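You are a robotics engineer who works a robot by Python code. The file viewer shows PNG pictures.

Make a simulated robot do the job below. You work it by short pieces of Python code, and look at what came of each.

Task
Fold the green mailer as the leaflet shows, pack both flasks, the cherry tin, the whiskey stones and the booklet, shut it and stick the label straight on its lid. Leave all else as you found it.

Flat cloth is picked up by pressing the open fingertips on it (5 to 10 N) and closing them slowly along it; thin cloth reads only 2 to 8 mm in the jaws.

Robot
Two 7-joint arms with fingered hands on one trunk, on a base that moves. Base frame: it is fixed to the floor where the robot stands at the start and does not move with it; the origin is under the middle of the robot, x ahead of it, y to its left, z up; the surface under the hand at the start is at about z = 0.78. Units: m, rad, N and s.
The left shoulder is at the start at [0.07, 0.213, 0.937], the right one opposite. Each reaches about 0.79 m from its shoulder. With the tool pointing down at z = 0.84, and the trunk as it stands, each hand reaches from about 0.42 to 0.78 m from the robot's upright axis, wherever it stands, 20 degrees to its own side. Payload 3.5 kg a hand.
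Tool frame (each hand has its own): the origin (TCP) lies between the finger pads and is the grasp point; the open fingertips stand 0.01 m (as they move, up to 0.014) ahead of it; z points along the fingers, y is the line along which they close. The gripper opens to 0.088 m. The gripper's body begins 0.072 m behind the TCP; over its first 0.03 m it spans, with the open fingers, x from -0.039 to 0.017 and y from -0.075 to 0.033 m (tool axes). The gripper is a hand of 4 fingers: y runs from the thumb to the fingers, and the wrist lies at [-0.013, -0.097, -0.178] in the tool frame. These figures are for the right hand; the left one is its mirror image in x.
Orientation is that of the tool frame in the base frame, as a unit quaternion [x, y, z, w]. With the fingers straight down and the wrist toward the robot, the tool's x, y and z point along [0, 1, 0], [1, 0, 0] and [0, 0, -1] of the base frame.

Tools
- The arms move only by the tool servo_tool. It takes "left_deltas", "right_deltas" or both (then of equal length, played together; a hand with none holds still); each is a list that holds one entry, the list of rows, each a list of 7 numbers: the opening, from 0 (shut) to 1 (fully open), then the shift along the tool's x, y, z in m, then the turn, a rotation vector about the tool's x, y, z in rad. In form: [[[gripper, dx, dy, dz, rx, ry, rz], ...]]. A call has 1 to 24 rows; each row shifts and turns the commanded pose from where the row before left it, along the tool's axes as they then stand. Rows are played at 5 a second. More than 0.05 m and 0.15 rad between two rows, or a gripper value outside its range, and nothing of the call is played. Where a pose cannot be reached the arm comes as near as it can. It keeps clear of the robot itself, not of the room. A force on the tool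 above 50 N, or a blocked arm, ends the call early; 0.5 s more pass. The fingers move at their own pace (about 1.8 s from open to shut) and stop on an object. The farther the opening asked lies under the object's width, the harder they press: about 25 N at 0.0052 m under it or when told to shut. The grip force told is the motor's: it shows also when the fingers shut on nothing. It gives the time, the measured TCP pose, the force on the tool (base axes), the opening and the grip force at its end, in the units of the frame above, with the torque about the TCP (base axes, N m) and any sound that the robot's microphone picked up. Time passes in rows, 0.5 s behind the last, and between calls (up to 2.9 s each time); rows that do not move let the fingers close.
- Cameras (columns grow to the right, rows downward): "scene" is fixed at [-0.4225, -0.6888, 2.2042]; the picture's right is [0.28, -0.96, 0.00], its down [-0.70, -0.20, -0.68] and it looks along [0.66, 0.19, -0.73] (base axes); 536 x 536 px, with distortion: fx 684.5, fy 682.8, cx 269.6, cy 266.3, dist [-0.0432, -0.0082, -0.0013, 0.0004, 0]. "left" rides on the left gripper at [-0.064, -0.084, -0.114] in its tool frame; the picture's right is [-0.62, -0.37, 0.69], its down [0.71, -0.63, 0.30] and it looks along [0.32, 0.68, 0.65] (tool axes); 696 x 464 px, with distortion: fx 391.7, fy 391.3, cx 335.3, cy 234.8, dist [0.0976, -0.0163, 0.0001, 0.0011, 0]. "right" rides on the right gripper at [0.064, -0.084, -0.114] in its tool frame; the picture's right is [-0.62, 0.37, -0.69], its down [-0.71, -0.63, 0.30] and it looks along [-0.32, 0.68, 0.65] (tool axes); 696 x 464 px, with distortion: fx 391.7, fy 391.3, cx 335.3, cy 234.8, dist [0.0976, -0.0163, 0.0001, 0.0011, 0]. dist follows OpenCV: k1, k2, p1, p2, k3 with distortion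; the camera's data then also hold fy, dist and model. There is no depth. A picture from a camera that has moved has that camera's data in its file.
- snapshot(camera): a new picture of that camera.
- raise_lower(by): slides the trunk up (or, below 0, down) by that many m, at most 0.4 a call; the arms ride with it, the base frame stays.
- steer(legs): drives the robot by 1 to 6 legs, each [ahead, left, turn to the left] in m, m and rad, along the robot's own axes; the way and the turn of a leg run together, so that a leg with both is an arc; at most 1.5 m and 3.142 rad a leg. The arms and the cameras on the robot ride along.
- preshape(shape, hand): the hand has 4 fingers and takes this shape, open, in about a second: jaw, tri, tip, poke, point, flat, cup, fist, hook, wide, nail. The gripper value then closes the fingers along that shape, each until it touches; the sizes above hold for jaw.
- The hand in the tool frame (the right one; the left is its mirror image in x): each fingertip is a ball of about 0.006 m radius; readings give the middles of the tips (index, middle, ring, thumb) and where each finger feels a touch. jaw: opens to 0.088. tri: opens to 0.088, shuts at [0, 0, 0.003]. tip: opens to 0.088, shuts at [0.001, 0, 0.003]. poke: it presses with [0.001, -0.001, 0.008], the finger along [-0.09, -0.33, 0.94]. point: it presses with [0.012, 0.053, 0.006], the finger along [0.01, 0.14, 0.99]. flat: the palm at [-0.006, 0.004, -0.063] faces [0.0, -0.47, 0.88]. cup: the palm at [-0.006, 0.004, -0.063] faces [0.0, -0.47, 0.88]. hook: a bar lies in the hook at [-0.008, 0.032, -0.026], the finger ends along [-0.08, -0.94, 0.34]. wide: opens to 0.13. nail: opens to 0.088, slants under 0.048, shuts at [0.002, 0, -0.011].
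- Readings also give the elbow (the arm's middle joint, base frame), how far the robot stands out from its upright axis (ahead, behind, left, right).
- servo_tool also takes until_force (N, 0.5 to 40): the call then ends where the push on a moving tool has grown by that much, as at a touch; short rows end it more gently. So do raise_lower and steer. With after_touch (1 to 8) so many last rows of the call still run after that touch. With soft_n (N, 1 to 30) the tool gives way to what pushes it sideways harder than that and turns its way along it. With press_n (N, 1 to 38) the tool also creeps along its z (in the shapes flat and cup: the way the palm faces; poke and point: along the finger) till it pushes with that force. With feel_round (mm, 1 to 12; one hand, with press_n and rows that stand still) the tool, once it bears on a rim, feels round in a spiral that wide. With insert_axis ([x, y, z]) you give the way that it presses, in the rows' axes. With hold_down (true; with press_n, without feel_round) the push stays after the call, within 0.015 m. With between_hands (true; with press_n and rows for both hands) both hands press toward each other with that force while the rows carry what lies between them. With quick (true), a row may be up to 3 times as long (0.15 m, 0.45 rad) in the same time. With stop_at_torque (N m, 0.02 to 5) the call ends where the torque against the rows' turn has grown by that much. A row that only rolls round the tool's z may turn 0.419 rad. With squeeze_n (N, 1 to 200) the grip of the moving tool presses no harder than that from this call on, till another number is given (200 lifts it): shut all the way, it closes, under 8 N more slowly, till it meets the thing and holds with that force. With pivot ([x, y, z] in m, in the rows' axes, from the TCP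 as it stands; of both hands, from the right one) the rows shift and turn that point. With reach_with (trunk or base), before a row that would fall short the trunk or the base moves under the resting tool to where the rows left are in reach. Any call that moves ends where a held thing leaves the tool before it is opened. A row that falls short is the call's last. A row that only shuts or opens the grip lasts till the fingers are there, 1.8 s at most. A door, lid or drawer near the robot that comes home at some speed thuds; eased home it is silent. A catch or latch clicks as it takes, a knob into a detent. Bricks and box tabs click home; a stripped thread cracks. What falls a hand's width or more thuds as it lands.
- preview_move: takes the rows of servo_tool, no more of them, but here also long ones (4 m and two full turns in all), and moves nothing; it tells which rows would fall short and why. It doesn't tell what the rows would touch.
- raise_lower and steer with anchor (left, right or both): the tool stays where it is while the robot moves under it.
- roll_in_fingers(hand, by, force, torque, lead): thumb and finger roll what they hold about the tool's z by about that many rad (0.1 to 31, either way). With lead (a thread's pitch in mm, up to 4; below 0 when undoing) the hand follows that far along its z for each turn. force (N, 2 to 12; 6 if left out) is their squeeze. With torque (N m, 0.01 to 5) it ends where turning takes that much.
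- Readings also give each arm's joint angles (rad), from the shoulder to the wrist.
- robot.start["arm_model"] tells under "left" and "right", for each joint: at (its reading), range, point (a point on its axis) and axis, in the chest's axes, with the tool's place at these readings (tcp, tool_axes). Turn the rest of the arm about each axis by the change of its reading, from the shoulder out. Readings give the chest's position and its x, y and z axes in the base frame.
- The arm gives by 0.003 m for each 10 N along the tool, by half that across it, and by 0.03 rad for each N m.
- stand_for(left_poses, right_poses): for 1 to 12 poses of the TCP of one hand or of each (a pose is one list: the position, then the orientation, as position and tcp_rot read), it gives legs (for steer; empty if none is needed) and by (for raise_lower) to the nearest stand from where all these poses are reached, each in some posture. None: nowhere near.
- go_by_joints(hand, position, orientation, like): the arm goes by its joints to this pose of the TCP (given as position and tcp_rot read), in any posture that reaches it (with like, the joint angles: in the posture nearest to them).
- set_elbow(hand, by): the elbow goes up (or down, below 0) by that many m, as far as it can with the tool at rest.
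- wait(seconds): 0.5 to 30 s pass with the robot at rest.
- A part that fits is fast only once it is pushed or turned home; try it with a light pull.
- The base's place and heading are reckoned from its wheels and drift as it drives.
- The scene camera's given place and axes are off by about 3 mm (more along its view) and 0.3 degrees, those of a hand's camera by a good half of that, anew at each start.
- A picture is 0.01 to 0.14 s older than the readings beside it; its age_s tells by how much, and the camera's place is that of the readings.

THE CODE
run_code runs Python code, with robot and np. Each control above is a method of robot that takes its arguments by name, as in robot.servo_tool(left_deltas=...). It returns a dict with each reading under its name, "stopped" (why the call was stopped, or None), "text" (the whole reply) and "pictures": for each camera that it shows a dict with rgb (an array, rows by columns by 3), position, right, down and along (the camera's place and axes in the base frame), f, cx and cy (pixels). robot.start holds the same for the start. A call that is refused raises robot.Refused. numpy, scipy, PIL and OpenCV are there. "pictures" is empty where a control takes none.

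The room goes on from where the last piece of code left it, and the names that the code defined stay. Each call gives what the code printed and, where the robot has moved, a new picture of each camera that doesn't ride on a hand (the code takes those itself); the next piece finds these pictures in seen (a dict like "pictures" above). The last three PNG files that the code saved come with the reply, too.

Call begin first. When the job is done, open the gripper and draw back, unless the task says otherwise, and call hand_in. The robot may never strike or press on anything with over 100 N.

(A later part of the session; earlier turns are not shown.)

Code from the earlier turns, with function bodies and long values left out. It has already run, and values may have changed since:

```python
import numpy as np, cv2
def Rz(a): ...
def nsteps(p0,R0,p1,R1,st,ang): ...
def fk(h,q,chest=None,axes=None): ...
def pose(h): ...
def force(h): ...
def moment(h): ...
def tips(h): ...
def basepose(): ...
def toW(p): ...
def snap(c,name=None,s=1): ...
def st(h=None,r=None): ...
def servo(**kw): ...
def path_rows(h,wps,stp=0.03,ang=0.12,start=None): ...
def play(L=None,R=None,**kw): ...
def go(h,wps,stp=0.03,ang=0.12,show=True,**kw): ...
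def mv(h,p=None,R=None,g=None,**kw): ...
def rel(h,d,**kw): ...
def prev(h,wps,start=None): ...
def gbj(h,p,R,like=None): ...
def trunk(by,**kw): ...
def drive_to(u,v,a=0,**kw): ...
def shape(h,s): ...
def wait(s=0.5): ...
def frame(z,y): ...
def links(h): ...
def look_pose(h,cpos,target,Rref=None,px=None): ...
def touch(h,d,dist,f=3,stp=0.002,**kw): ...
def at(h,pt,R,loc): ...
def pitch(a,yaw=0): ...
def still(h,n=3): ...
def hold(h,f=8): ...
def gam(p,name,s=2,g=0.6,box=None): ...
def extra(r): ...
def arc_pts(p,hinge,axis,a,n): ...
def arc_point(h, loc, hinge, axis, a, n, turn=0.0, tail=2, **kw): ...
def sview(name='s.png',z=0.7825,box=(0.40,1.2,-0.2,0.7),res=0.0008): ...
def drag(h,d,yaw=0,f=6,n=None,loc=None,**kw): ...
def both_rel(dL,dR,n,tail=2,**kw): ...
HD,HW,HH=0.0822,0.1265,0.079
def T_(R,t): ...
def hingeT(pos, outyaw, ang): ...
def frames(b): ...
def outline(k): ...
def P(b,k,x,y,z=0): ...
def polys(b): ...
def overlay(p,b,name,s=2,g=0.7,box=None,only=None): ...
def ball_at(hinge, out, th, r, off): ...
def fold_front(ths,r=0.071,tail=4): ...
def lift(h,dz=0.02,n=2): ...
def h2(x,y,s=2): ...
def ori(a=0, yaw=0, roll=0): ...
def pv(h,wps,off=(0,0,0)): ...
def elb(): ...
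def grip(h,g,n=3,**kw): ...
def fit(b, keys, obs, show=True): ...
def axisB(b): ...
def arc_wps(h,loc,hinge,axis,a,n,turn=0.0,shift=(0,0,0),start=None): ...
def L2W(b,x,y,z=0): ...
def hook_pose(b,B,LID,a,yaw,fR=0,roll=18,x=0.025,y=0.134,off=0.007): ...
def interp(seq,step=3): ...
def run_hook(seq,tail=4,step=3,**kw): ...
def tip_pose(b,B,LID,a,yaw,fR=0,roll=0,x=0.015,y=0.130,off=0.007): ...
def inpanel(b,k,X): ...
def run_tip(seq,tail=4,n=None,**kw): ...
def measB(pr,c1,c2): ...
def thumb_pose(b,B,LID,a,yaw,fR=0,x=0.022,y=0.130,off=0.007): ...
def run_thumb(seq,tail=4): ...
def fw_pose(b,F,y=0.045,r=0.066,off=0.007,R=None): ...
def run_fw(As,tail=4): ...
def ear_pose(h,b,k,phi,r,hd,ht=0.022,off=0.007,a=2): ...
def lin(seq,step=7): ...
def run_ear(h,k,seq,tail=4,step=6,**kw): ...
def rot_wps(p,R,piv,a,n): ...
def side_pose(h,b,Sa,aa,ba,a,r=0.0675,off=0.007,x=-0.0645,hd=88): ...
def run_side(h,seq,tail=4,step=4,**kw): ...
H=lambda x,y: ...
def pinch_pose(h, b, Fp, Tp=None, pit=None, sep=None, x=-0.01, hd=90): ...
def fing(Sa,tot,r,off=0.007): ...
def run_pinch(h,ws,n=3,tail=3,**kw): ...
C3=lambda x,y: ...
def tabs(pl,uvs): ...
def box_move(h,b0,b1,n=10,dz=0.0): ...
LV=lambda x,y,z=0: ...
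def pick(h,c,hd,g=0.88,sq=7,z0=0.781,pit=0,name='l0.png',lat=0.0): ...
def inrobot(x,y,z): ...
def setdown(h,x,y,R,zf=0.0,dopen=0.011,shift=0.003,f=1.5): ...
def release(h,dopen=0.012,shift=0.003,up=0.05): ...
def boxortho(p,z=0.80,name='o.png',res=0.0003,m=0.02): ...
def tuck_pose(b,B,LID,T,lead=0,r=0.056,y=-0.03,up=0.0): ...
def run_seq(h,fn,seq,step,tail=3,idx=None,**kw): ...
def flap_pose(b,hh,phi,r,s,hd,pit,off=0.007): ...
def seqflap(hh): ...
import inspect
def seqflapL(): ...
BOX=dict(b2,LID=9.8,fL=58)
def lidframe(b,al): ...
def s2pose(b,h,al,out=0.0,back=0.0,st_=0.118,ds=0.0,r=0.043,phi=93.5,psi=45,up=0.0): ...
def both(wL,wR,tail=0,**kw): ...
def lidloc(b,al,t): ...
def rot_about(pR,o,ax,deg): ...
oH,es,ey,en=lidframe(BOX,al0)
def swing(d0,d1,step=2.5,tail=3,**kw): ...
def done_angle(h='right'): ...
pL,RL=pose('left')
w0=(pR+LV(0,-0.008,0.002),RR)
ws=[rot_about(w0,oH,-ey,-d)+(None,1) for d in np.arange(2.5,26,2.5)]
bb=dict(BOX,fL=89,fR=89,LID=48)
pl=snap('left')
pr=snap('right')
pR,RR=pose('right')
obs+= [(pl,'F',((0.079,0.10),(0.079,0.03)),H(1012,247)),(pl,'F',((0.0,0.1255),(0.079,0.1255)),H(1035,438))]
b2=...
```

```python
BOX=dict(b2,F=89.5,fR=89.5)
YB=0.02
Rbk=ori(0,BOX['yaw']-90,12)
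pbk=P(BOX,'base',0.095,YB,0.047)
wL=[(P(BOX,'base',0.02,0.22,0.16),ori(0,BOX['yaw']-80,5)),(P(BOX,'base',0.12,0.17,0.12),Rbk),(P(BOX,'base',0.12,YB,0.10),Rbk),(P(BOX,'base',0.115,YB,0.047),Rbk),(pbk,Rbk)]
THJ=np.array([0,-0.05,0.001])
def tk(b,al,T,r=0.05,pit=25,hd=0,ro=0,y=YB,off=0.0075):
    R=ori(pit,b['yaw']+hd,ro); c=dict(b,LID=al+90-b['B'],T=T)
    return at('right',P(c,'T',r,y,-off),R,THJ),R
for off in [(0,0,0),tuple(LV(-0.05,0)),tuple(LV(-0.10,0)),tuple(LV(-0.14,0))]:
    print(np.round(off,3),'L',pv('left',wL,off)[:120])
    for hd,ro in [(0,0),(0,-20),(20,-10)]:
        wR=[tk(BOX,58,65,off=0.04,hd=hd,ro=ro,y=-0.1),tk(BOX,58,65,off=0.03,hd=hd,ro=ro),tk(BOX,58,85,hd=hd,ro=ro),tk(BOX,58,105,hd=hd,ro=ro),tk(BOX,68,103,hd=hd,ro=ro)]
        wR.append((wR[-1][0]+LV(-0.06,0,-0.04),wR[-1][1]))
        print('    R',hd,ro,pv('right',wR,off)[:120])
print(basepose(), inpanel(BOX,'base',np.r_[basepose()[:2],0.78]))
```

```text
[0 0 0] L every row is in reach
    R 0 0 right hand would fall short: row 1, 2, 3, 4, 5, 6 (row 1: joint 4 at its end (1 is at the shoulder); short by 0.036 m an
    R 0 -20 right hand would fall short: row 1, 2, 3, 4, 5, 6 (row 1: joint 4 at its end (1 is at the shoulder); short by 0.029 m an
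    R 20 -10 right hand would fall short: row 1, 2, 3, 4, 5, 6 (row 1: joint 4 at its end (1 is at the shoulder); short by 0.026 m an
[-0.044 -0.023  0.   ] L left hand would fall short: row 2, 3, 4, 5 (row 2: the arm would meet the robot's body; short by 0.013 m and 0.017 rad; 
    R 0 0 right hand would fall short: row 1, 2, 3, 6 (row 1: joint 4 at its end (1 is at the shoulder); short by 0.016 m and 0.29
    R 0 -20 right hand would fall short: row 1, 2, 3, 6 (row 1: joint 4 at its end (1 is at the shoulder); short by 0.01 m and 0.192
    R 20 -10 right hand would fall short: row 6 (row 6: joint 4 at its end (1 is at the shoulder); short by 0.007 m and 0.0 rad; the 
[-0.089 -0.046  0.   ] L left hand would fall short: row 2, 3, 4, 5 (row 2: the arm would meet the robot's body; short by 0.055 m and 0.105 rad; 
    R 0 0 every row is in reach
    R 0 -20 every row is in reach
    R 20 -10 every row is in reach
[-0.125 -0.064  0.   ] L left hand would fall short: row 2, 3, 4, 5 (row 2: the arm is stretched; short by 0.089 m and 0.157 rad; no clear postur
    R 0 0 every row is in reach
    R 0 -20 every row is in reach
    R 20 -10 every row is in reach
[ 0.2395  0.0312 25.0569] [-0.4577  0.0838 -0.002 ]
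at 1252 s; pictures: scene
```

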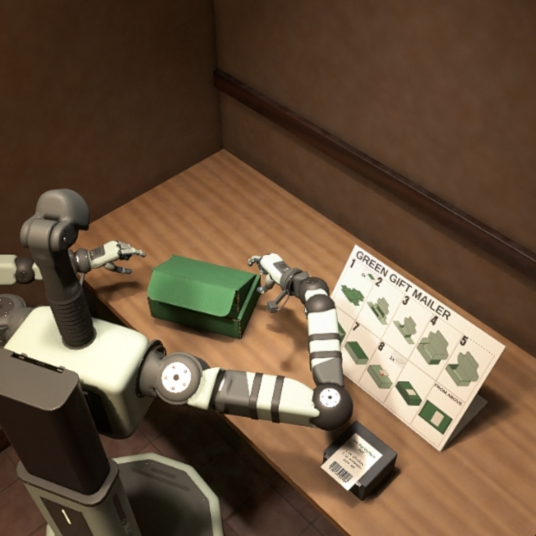

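```python
def pvb(h,wps,dx=0,dy=0,dth=0,dz=0):
    bp=basepose(); c=np.array([bp[0],bp[1],0]); t=LV(dx,dy,dz); Q=Rz(-dth)
    return pv(h,[(c+Q.apply(p-t-c),Q*R) for p,R in wps])
def plans(YB,ro_l=8,hd=15,ro=-10,pit=25,yp=None):
    yp=YB if yp is None else yp
    Rbk=ori(0,BOX['yaw']-90,ro_l)
    wL=[(P(BOX,'base',0.02,0.22,0.16),ori(0,BOX['yaw']-80,5)),(P(BOX,'base',0.11,0.17,0.11),Rbk),(P(BOX,'base',0.112,YB,0.09),Rbk),(P(BOX,'base',0.11,YB,0.05),Rbk),(P(BOX,'base',0.095,YB,0.05),Rbk)]
    k=dict(hd=hd,ro=ro,pit=pit,y=yp)
    wR=[tk(BOX,58,65,off=0.03,**k),tk(BOX,58,85,**k),tk(BOX,58,105,**k),tk(BOX,68,103,**k)]
    wR.append((wR[-1][0]+LV(-0.04,0,-0.04),wR[-1][1]))
    return wL,wR
for YB,yp in ((0.06,0.05),):
  for dx,dy,dth in [(0,0,0),(-0.03,0,0),(-0.03,0,-15),(-0.03,-0.03,-20),(-0.05,0,-20)]:
    wL,wR=plans(YB,yp=yp)
    print(YB,dx,dy,dth,'L',pvb('left',wL,dx,dy,dth)[:100],'| R',pvb('right',wR,dx,dy,dth)[:130])
```

```text
0.06 0 0 0 L every row is in reach | R right hand would fall short: row 1, 2, 3, 4, 5 (row 1: joint 4 at its end (1 is at the shoulder); short by 0.107 m and 0.332 rad; 
0.06 -0.03 0 0 L every row is in reach | R right hand would fall short: row 1 (row 1: joint 4 at its end (1 is at the shoulder); short by 0.07 m and 0.209 rad; another postu
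0.06 -0.03 0 -15 L every row is in reach | R every row is in reach
0.06 -0.03 -0.03 -20 L every row is in reach | R every row is in reach
0.06 -0.05 0 -20 L every row is in reach | R every row is in reach
at 1252 s; pictures: scene
```

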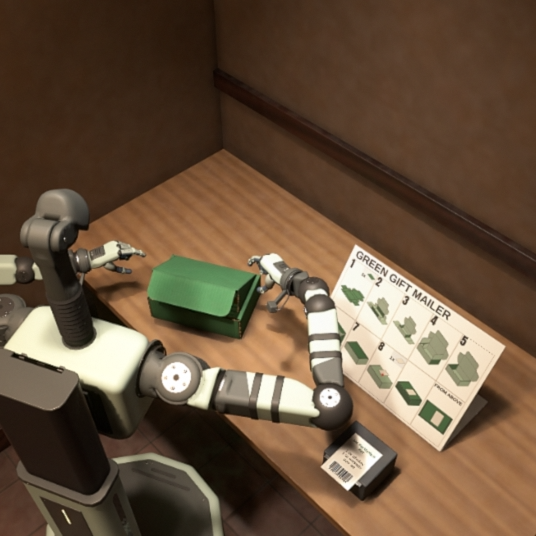

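```python
wL,wR=plans(0.06,yp=0.05)
a=pv('left',wL[:1]); print(a)
if a.startswith('every'):
    go('left',[wL[0]+(0.9,)]); elb()
    bp=basepose(); t=LV(-0.05,0)
    drive_to(bp[0]+t[0],bp[1]+t[1],bp[2]-20,anchor='both')
    print(basepose()); st('left'); st('right'); elb()
    pl=snap('left'); overlay(pl,BOX,'l.png',1.5); pr=snap('right'); overlay(pr,BOX,'r.png',1.5)
```

```text
every row is in reach
L p [0.6017 0.3704 0.9432] y [ 0.61 -0.8   0.  ] z [-0.07 -0.05 -1.  ] F [ 1.2 -1.1 -0.2] w 0.0797 gf 0.0
elbows [0.299 0.52  1.146] [ 0.547 -0.379  1.052]
base [0.1879 0.0101 4.8315]
[0.1879 0.0101 4.8315]
L p [0.603  0.3691 0.9437] y [ 0.6 -0.8  0. ] z [-0.07 -0.05 -1.  ] F [ 0.1  0.2 -0.4] w 0.0797 gf 0.1
R p [0.7361 0.0214 0.9726] y [0.3  0.79 0.53] z [-0.12  0.59 -0.8 ] F [-0.2 -0.4 -0.6] w 0.055 gf 0.1
elbows [0.31  0.506 1.122] [ 0.521 -0.36   1.101]
at 1259 s; pictures: scene, l.png, r.png
```

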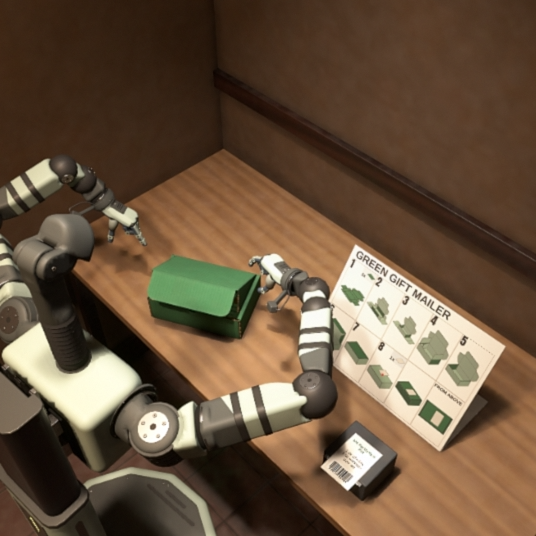

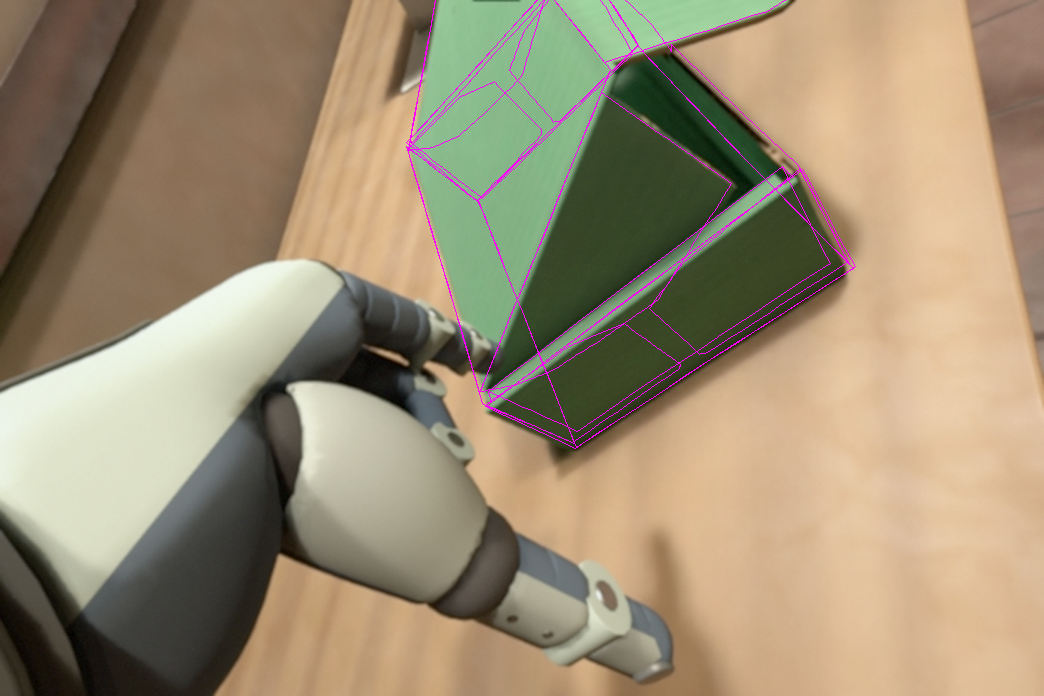

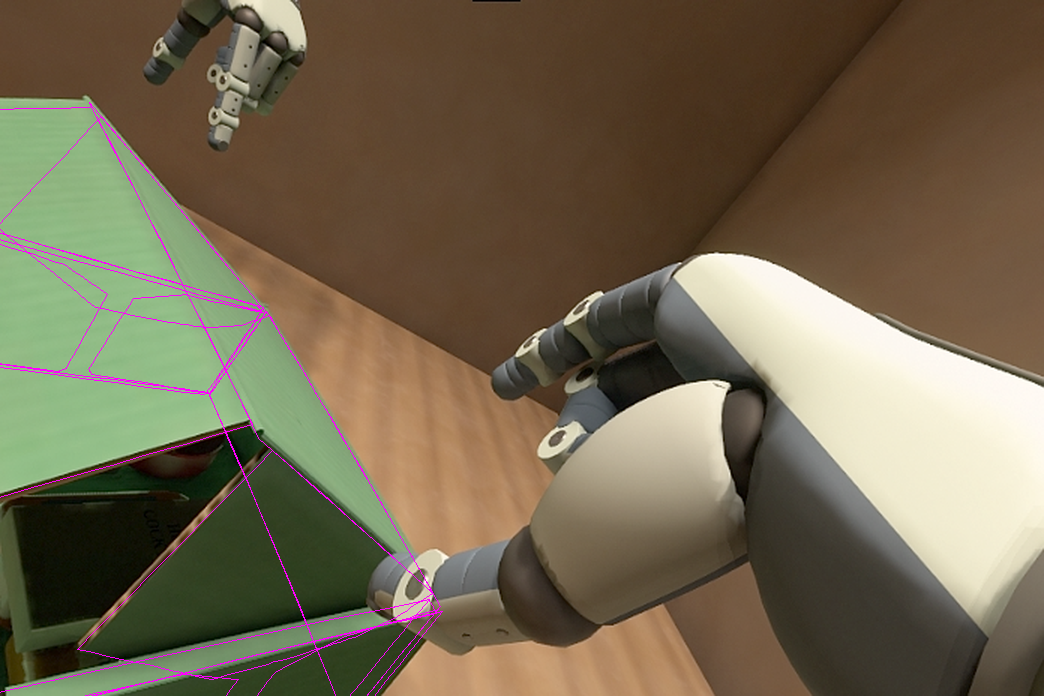

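```python
a=pv('left',wL[1:]); print(a)
if a.startswith('every'):
    go('left',wL[1:4],stp=0.02); elb()
    print([np.round(inpanel(BOX,'base',t),4) for t in tips('left')])
    pl=snap('left'); overlay(pl,BOX,'l.png',1.5)
```

```text
every row is in reach
L p [0.7564 0.2681 0.8303] y [ 0.46 -0.89 -0.  ] z [-0.13 -0.06 -0.99] F [-0.1  0.6  0.8] w 0.0797 gf 0.0
elbows [0.483 0.399 1.094] [ 0.522 -0.361  1.107]
[array([0.1101, 0.012 , 0.0455]), array([0.1231, 0.0612, 0.0872]), array([0.138 , 0.0631, 0.0913]), array([0.1104, 0.1044, 0.0467])]
at 1262 s; pictures: scene, l.png
```

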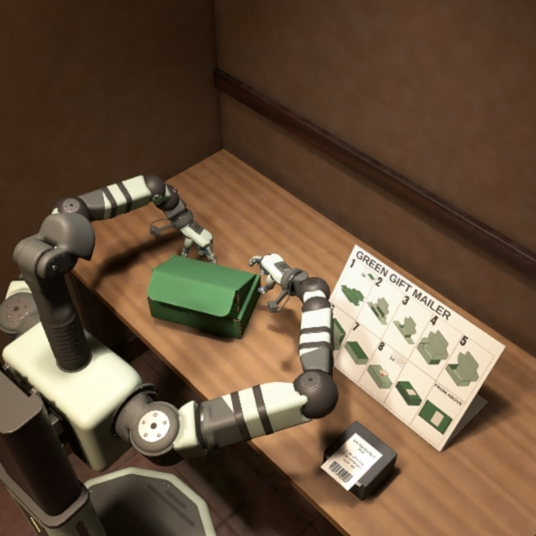

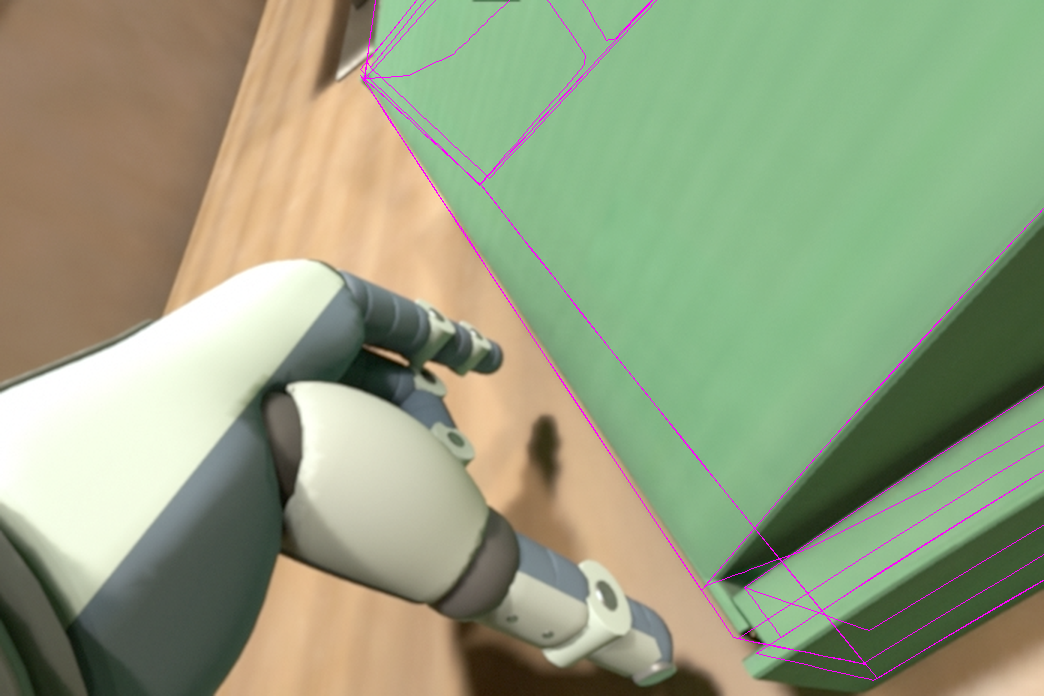

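```python
Rbk=wL[-1][1]
mv('left',P(BOX,'base',0.0915,0.06,0.05),Rbk,stp=0.003)
print([np.round(inpanel(BOX,'base',t),4) for t in tips('left')])
pR,RR=pose('right'); mv('right',pR+LV(-0.03,-0.01,0.025),RR)
shape('right','jaw')
K=dict(hd=15,ro=-10,pit=25,y=0.05)
w=[(tk(BOX,58,65,off=0.05,**dict(K,y=-0.08))),tk(BOX,58,65,off=0.025,**K)]
a=pv('right',w+wR[1:]); print(a)
if a.startswith('every'):
    go('right',w,stp=0.02); elb()
    print([np.round(inpanel(BOX,'base',t),4) for t in tips('right')], inpanel(BOX,'T',tips('right')[3]))
    pr=snap('right'); overlay(pr,BOX,'r.png',1.5)
```

```text
L touch I[0.751 0.221 0.845]
L p [0.738  0.2604 0.834 ] y [ 0.46 -0.89 -0.  ] z [-0.13 -0.06 -0.99] F [-0.6  0.9 -0.8] w 0.0797 gf 0.1
[array([0.0901, 0.0148, 0.0491]), array([0.1031, 0.0627, 0.0909]), array([0.118 , 0.0646, 0.095 ]), array([0.0905, 0.106 , 0.0505])]
   L touch I[0.751 0.221 0.847]
R p [ 0.7161 -0.0051  0.9971] y [0.3  0.79 0.54] z [-0.11  0.59 -0.8 ] F [-0.5 -0.5  0.2] w 0.055 gf 0.0
   L touch I[0.751 0.221 0.847]
every row is in reach
   L touch I[0.752 0.221 0.844]
R p [0.6004 0.1915 0.9625] y [0.72 0.56 0.42] z [ 0.21  0.4  -0.89] F [-0.2 -0.6 -0.4] w 0.0828 gf 0.1
elbows [0.467 0.416 1.094] [ 0.523 -0.189  1.214]
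[array([-0.0185,  0.075 ,  0.2005]), array([-0.0154,  0.0616,  0.1971]), array([-0.0119,  0.0475,  0.1978]), array([-0.1079,  0.0532,  0.1581])] [ 0.0496  0.0532 -0.0269]
at 1270 s; pictures: scene, r.png
```

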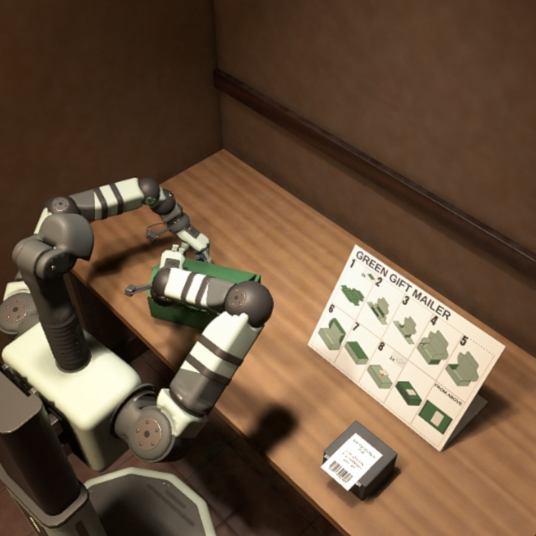

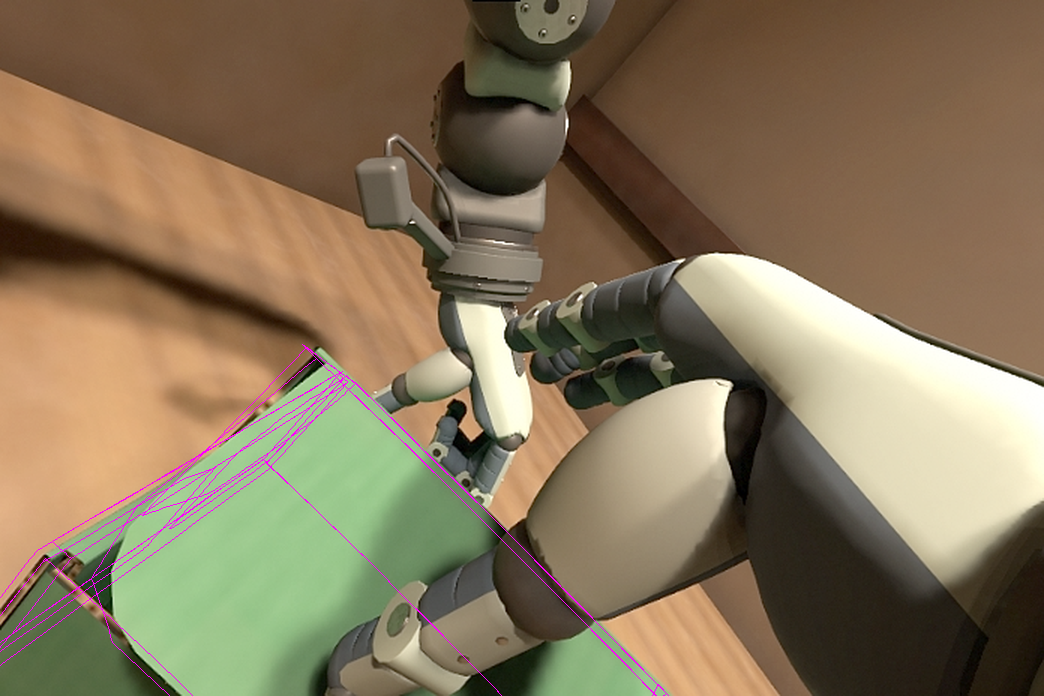

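```python
def tkrun(seq,step=3,tail=3):
    ss=[]
    for a_,b_ in zip(seq[:-1],seq[1:]):
        a_=np.array(a_,float); b_=np.array(b_,float); n=int(np.ceil(np.abs(b_-a_).max()/step)) or 1
        ss+=[a_+(b_-a_)*(i+1)/n for i in range(n)]
    r=play(R=path_rows('right',[tk(BOX,*s_,**K)+(None,1) for s_ in ss])+still('right',tail)); st('right')
    print('thumb',np.round(inpanel(BOX,'base',tips('right')[3]),4),'want',np.round(inpanel(BOX,'base',P(dict(BOX,LID=seq[-1][0]+90-BOX['B'],T=seq[-1][1]),'T',seq[-1][2] if len(seq[-1])>2 else 0.05,K['y'],-0.0075)),4))
    return r
mv('right',*tk(BOX,58,63,**K),stp=0.005)
r=tkrun([(58,63),(57,90)])
bb=dict(BOX,LID=57+90-BOX['B'],T=90)
pr=snap('right'); overlay(pr,bb,'r.png',1.5); pl=snap('left'); overlay(pl,bb,'l.png',1.5)
```

```text
L touch I[0.752 0.222 0.845] | R touch T[0.579 0.166 0.923]
R p [0.612  0.1924 0.9484] y [0.72 0.56 0.41] z [ 0.2   0.39 -0.9 ] F [ 0.7 -0.   1.7] w 0.0817 gf 0.2
   L mF [0.81 0.75 0.15] | L touch I[0.75  0.225 0.843] | R mF [-2.02 -0.71  1.68] | R touch T[0.594 0.176 0.907]
R p [0.6243 0.1989 0.9306] y [0.72 0.55 0.41] z [ 0.21  0.4  -0.89] F [-2.8 -1.   1.3] w 0.0799 gf 0.0
thumb [-0.0817  0.051   0.1274] want [-0.0832  0.05    0.1283]
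at 1277 s; pictures: scene, r.png, l.png
```

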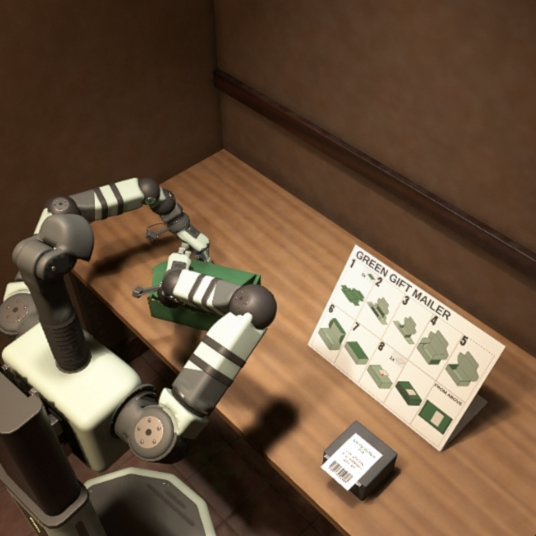

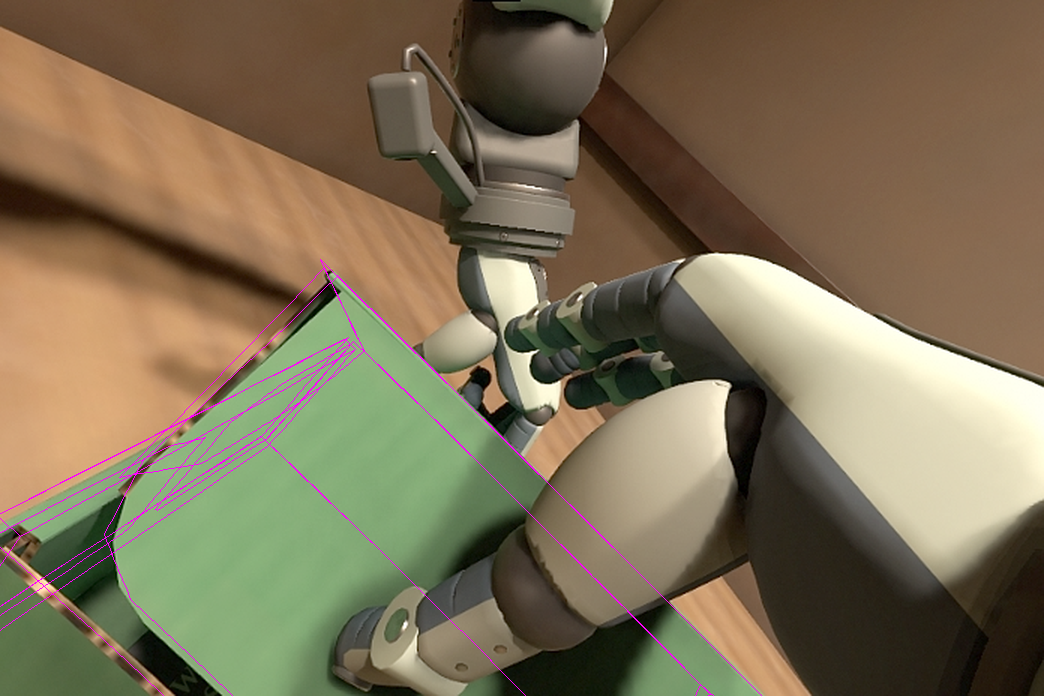

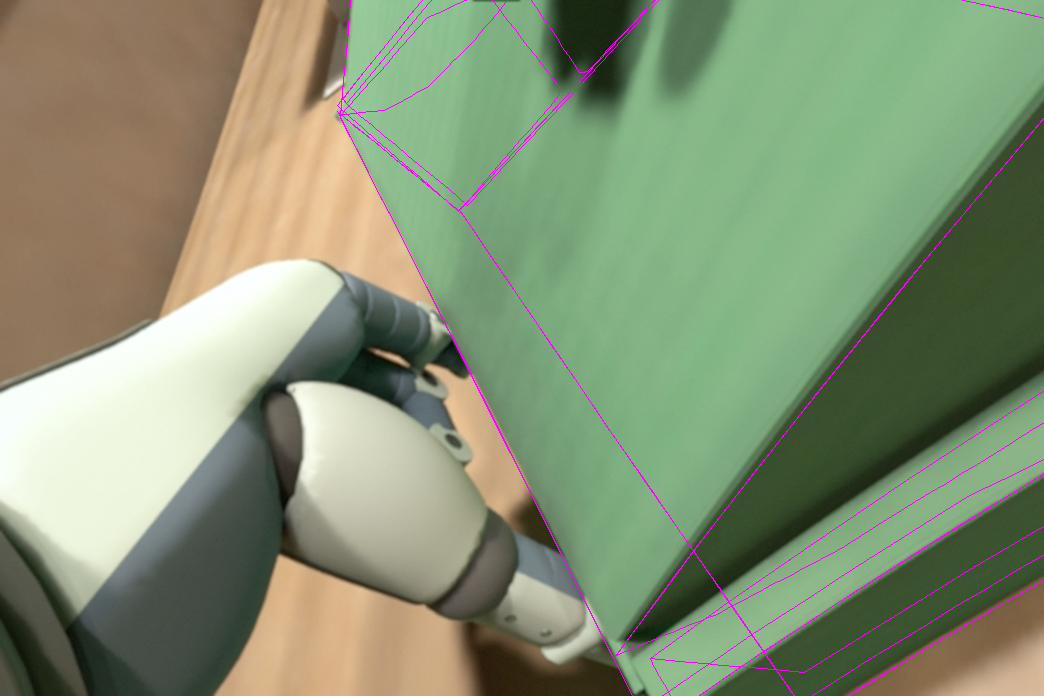

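```python
r=tkrun([(57,90),(58,101),(60,104)],step=2)
bb=dict(BOX,LID=60+90-BOX['B'],T=104)
pr=snap('right'); overlay(pr,bb,'r.png',1.5)
print(inpanel(BOX,'base',P(bb,'T',0.074,0.05)))
```

```text
L mF [0.96 0.71 0.71] | L touch I[0.751 0.226 0.843] T[0.714 0.294 0.831] | R mF [-2.43 -1.18  1.68] | R touch T[0.6   0.18  0.895]
R p [0.6303 0.2045 0.9176] y [0.72 0.56 0.42] z [ 0.21  0.4  -0.89] F [-2.3 -1.6  1.9] w 0.0799 gf 0.0
thumb [-0.0736  0.0517  0.1131] want [-0.075  0.05   0.113]
[-0.0744  0.05    0.0878]
at 1282 s; pictures: scene, r.png
```

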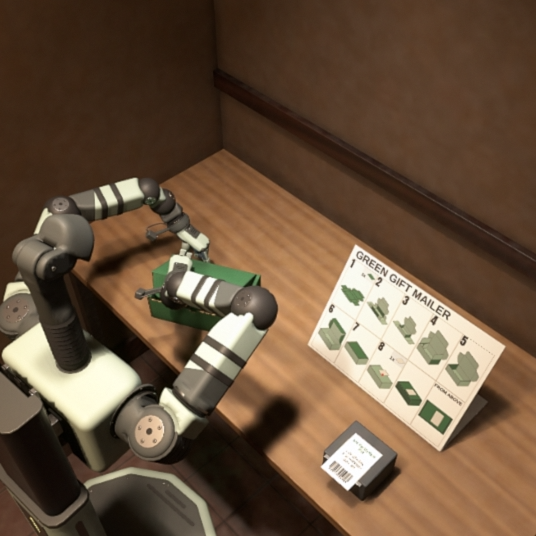

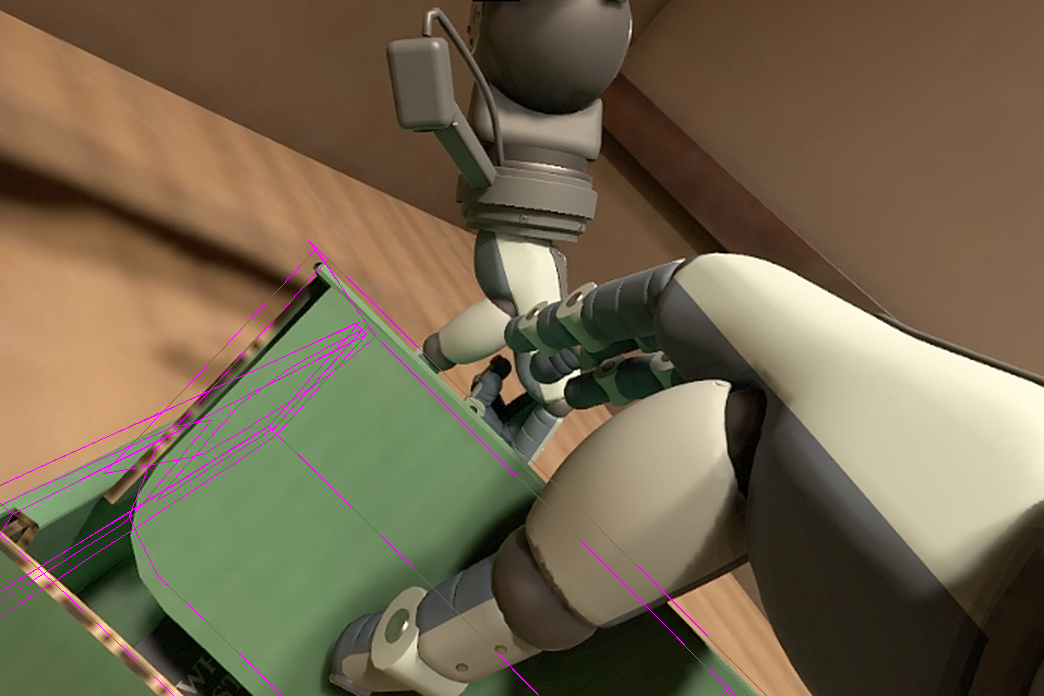

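```python
r=tkrun([(60,104),(64,103),(68.5,101)],step=1)
bb=dict(BOX,LID=68.5+90-BOX['B'],T=101)
pr=snap('right'); overlay(pr,bb,'r.png',1.5)
print(inpanel(BOX,'base',P(bb,'T',0.074,0.05)))
```

```text
L mF [1.33 0.26 0.12] | L touch I[0.75  0.226 0.843] | R mF [-1.86 -0.65  1.68] | R touch T[0.598 0.178 0.872]
R p [0.6265 0.2011 0.8933] y [0.72 0.56 0.42] z [ 0.21  0.4  -0.89] F [-2.  -1.6  1.3] w 0.0779 gf 0.1
thumb [-0.0776  0.0499  0.0908] want [-0.0808  0.05    0.0898]
[-0.0778  0.05    0.0648]
at 1287 s; pictures: scene, r.png
```

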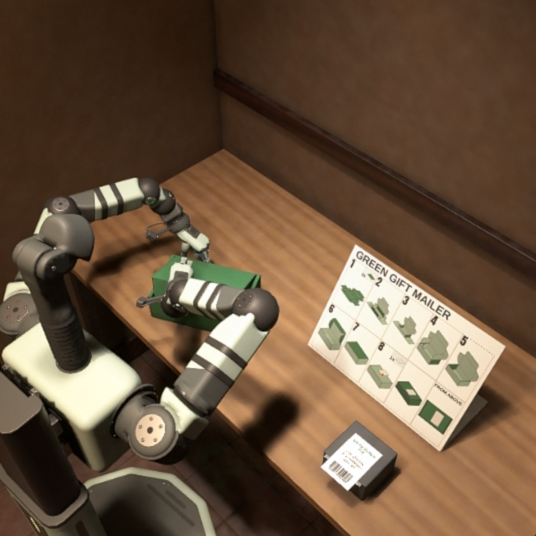

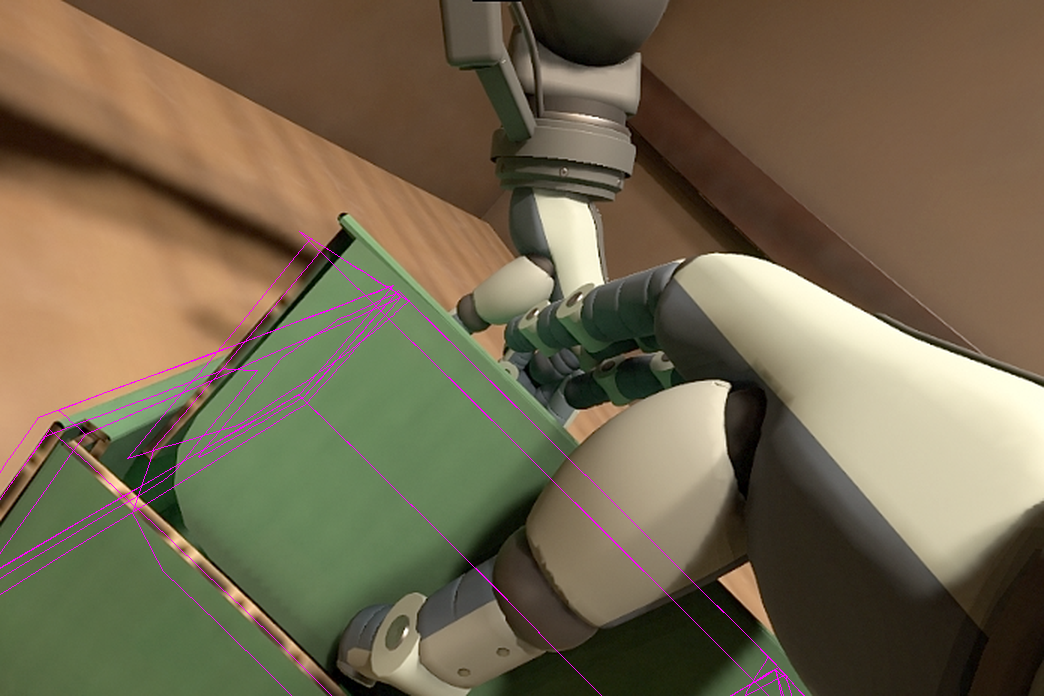

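```python
print(np.round([inpanel(BOX,'T',q) for q in polys(BOX)['T']],4))
obs=[(pr,'LID',(0.16,0.1165),H(343,216)),(pr,'LID',((0.16,0.1),(0.16,0)),H(578,441)),(pr,'T',(0.074,0.09),H(184,525)) ,(pr,'F',(0.079,0.1235),H(63,433)),(pr,'F',((0.079,0.1),(0.079,0.03)),H(330,682))]
b2=fit(bb,['u','v','LID','T'],obs[:2]+obs[3:]+[(pr,'T',((0.0,0.111),(0.04,0.111)),H(222,388))])
overlay(pr,b2,'r.png',1.5); print(b2['LID']+b2['B']-90, inpanel(b2,'base',P(b2,'T',0.074,0.05)))
print([np.round(inpanel(b2,'LID',t),4) for t in tips('right')])
```

```text
[[ 0.    -0.111  0.   ]
 [ 0.055 -0.109  0.   ]
 [ 0.069 -0.103  0.   ]
 [ 0.074 -0.09   0.   ]
 [ 0.074  0.09   0.   ]
 [ 0.069  0.103  0.   ]
 [ 0.055  0.109  0.   ]
 [ 0.     0.111  0.   ]]
{'u': 0.5808, 'v': 0.3765, 'LID': 251.9527, 'T': 146.6865} res [-90.7 -91.2  -2.1  33.6  20.3  -4.1   0. ]
250.2655066163847 [0.1906 0.05   0.0841]
[array([-0.0921, -0.1633,  0.0225]), array([-0.0879, -0.1767,  0.0204]), array([-0.0849, -0.1908,  0.0222]), array([-0.16  , -0.185 , -0.0448])]
at 1287 s; pictures: r.png
```

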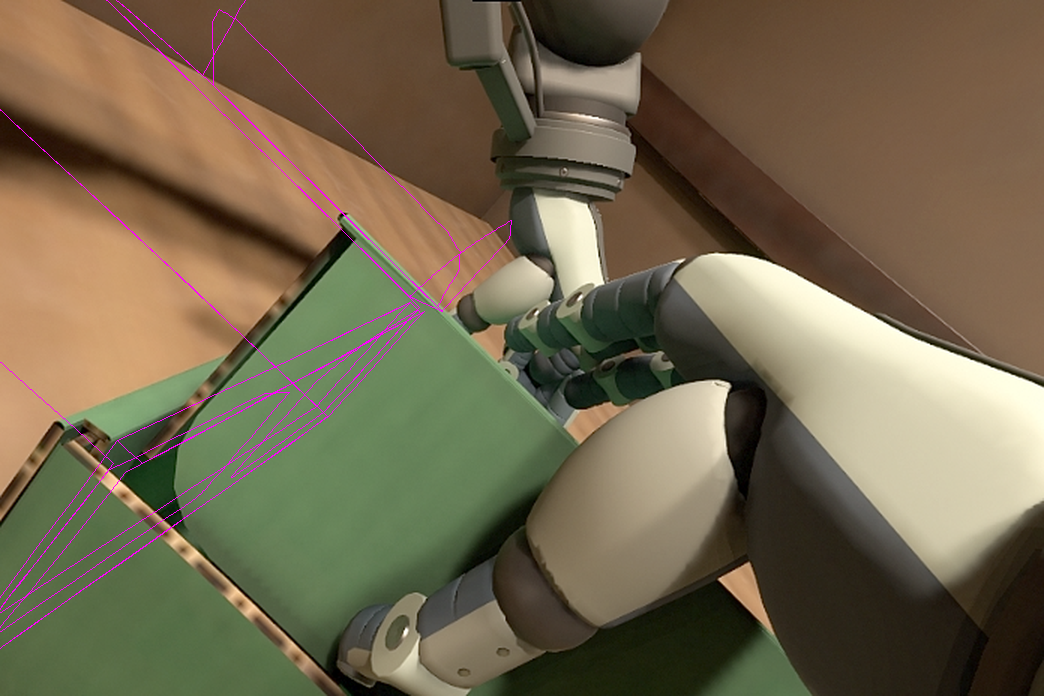

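```python
obs=[(pr,'LID',(0.16,0.1165),H(343,216)),(pr,'LID',((0.16,0.1),(0.16,0)),H(578,441)),(pr,'T',(0.074,0.09),H(184,525)),(pr,'T',(0.069,0.103),H(175,470)),
     (pr,'F',(0.079,-0.1235),H(66,437)),(pr,'F',((0.079,-0.1),(0.079,-0.03)),H(330,682))]
b2=fit(bb,['u','v','LID','T'],obs)
overlay(pr,b2,'r.png',1.5); print(b2['LID']+b2['B']-90, inpanel(b2,'base',P(b2,'T',0.074,0.05)))
print([np.round(inpanel(b2,'LID',t),4) for t in tips('right')])
```

```text
{'u': 0.6874, 'v': 0.1667, 'LID': 67.2372, 'T': 103.5393} res [-3.8 -8.8  0.1 11.5  8.  -2.   6.8 -1.5 -7.6  1.7]
65.55001971364436 [-0.0751  0.05    0.0725]
[array([ 0.0926,  0.072 , -0.0153]), array([ 0.0883,  0.0587, -0.0135]), array([ 0.0855,  0.0445, -0.0156]), array([0.1548, 0.0503, 0.0573])]
at 1287 s; pictures: r.png
```

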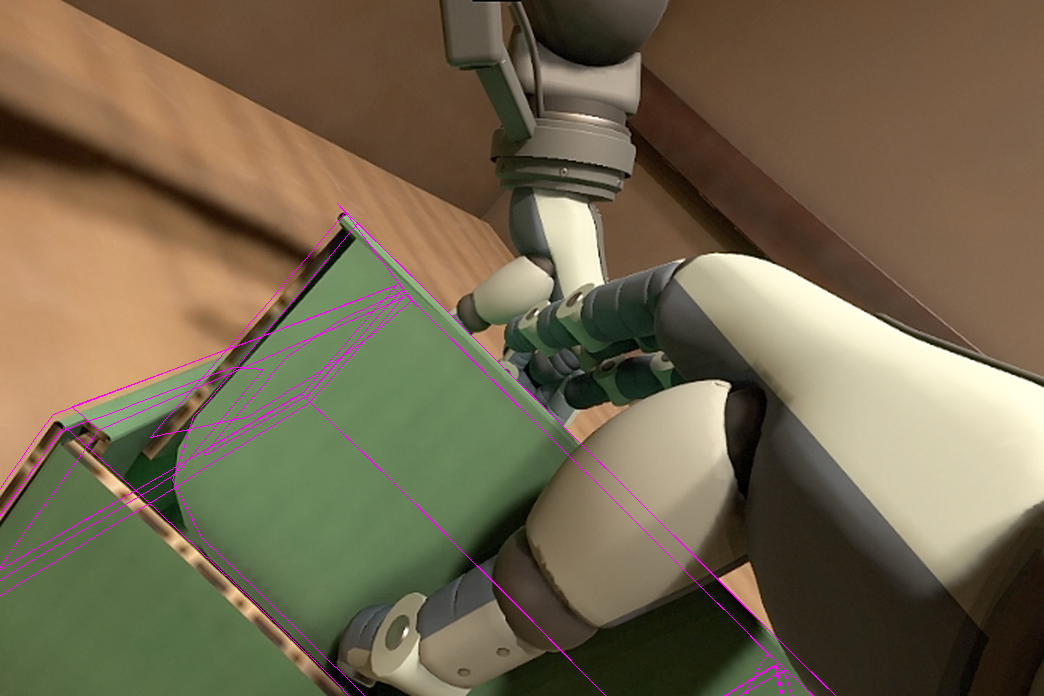

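```python
cp=pose('right'); th=tips('right')[3]; eyb=LV(0,1)
w1=rot_about(cp,th,eyb,7); w1=(w1[0]+LV(-0.002,0,0),w1[1])
w2=(w1[0]+LV(-0.014,0,-0.004),w1[1])
for w in (w1,w2):
    T_=[w[0]+w[1].apply(cp[1].inv().apply(t-cp[0])) for t in tips('right')]
    print([np.round(inpanel(BOX,'base',t),4) for t in T_])
a=pv('right',[w1,w2]); print(a)
if a.startswith('every'):
    r=play(R=path_rows('right',[w1+(None,6),w2+(None,6)])+still('right',3)); st('right')
    bb=dict(b2,LID=72+90-BOX['B'],T=97)
    pr=snap('right'); overlay(pr,bb,'r.png',1.5)
```

```text
Traceback (most recent call last):
  File "code225", line 6, in <module>
    print([np.round(inpanel(BOX,'base',t),4) for t in T_])
                    ~~~~~~~^^^^^^^^^^^^^^
  File "code56", line 8, in inpanel
    return (np.linalg.inv(frames(b)[k])@np.r_[X,1])[:3]
                          ~~~~~~^^^
TypeError: 'list' object is not callable
at 1287 s; pictures: none, as the robot has not moved
```

```python
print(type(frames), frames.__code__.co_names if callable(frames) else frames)
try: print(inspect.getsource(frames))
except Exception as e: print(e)
import dis
if callable(frames):
    ins=list(dis.get_instructions(frames))
    print([ (i.opname,i.argval) for i in ins[:120]])
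```

```text
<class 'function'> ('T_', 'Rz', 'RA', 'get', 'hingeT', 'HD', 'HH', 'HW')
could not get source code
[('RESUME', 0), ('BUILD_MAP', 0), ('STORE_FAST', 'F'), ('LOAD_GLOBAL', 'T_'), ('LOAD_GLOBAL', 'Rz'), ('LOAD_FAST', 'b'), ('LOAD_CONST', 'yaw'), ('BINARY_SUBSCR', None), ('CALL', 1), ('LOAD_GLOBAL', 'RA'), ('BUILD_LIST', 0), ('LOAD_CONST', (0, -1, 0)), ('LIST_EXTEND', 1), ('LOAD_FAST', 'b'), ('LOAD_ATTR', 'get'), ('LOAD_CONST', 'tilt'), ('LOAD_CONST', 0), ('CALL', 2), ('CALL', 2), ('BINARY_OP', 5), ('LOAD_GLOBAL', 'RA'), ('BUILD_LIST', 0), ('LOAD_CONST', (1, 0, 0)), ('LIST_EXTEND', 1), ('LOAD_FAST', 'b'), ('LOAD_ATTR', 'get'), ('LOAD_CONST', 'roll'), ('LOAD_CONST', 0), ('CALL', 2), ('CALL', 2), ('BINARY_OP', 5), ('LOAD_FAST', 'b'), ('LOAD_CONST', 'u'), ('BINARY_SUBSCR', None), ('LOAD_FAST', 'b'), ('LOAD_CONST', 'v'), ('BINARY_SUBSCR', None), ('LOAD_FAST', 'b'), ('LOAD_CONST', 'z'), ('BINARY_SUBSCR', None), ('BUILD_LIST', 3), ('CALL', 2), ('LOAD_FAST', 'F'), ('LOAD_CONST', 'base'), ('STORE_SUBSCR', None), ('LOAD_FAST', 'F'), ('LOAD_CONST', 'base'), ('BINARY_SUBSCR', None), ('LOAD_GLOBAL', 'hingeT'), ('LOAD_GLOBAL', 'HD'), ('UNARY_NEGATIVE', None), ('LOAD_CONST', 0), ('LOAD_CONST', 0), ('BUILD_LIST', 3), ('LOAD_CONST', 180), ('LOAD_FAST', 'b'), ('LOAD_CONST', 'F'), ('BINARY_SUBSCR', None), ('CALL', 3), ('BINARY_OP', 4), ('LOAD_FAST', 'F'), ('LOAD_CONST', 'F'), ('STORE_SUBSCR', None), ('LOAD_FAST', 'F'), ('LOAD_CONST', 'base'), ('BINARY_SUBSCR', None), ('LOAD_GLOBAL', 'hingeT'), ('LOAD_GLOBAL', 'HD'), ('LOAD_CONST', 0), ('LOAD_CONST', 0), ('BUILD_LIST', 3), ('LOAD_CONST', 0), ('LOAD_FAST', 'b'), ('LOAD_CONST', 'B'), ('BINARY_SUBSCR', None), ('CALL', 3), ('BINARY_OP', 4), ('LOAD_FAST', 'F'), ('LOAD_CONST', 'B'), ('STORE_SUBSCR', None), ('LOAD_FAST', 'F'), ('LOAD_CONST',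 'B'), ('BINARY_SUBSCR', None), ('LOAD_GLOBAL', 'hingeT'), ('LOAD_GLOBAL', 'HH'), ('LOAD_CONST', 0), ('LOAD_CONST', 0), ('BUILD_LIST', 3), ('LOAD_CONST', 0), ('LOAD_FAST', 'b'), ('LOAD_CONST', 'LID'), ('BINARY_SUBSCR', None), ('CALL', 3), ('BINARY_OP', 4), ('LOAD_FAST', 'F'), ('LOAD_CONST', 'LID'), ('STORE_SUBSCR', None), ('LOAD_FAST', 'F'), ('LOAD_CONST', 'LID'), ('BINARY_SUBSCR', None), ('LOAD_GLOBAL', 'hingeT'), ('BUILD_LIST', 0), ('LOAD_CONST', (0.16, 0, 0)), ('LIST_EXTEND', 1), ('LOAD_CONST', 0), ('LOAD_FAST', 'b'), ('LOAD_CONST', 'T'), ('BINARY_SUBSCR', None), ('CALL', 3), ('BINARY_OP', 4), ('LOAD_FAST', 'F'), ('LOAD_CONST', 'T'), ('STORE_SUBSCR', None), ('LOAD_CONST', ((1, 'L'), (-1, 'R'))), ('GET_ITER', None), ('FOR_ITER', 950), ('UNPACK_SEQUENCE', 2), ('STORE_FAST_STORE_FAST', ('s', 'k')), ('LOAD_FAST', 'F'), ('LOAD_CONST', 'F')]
at 1287 s; pictures: none, as the robot has not moved
```

```python
def T_(R=None,p=(0,0,0)):
    M=np.eye(4)
    if R is not None: M[:3,:3]=R.as_matrix()
    M[:3,3]=p; return M
print(inpanel(b2,'base',P(b2,'T',0.074,0.05)),'should be [-0.0751 0.05 0.0725]')
for w in (w1,w2):
    tt=[w[0]+w[1].apply(cp[1].inv().apply(t-cp[0])) for t in tips('right')]
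    print([np.round(inpanel(BOX,'base',t),4) for t in tt])
print(pv('right',[w1,w2]))
```

```text
[-0.0751  0.05    0.0725] should be [-0.0751 0.05 0.0725]
[array([0.0114, 0.0716, 0.1203]), array([0.0141, 0.0583, 0.1166]), array([0.0176, 0.0441, 0.1169]), array([-0.0796,  0.0499,  0.0908])]
[array([-0.0026,  0.0716,  0.1163]), array([0.0001, 0.0583, 0.1126]), array([0.0036, 0.0441, 0.1129]), array([-0.0936,  0.0499,  0.0868])]
every row is in reach
at 1290 s; pictures: scene
```

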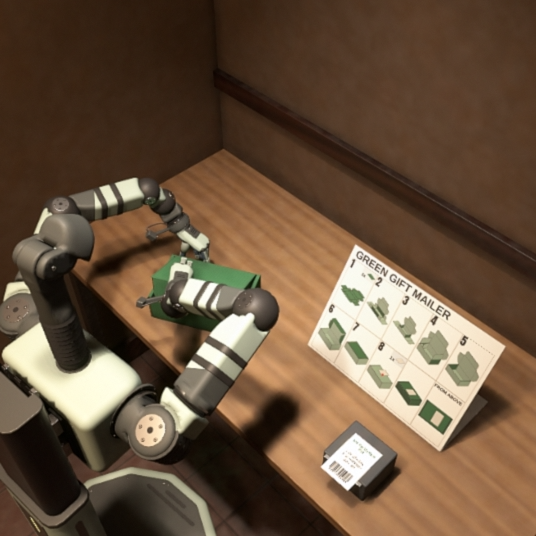

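```python
w1=rot_about(cp,th,eyb,9); w1=(w1[0]+LV(-0.002,0,0.0005),w1[1])
w2=(w1[0]+LV(-0.014,0,-0.002),w1[1])
r=play(R=path_rows('right',[w1+(None,6),w2+(None,6)])+still('right',3)); st('right')
print([np.round(inpanel(BOX,'base',t),4) for t in tips('right')])
bb=dict(b2,LID=73+90-BOX['B'],T=96)
pr=snap('right'); overlay(pr,bb,'r.png',1.5)
```

```text
STOPPED: stopped in row 11 (left hand): the held thing left the tool; the commanded pose is now the measured one
   R touch M[0.664 0.222 0.894] R[0.672 0.211 0.894]
R p [0.622  0.2002 0.8893] y [0.77 0.58 0.29] z [ 0.09  0.34 -0.93] F [1.9 1.  2.6] w 0.0865 gf 0.1
[array([0.0054, 0.0721, 0.1208]), array([0.0097, 0.0592, 0.1168]), array([0.0126, 0.0454, 0.1164]), array([-0.0863,  0.0518,  0.0922])]
at 1294 s; pictures: scene, r.png
```

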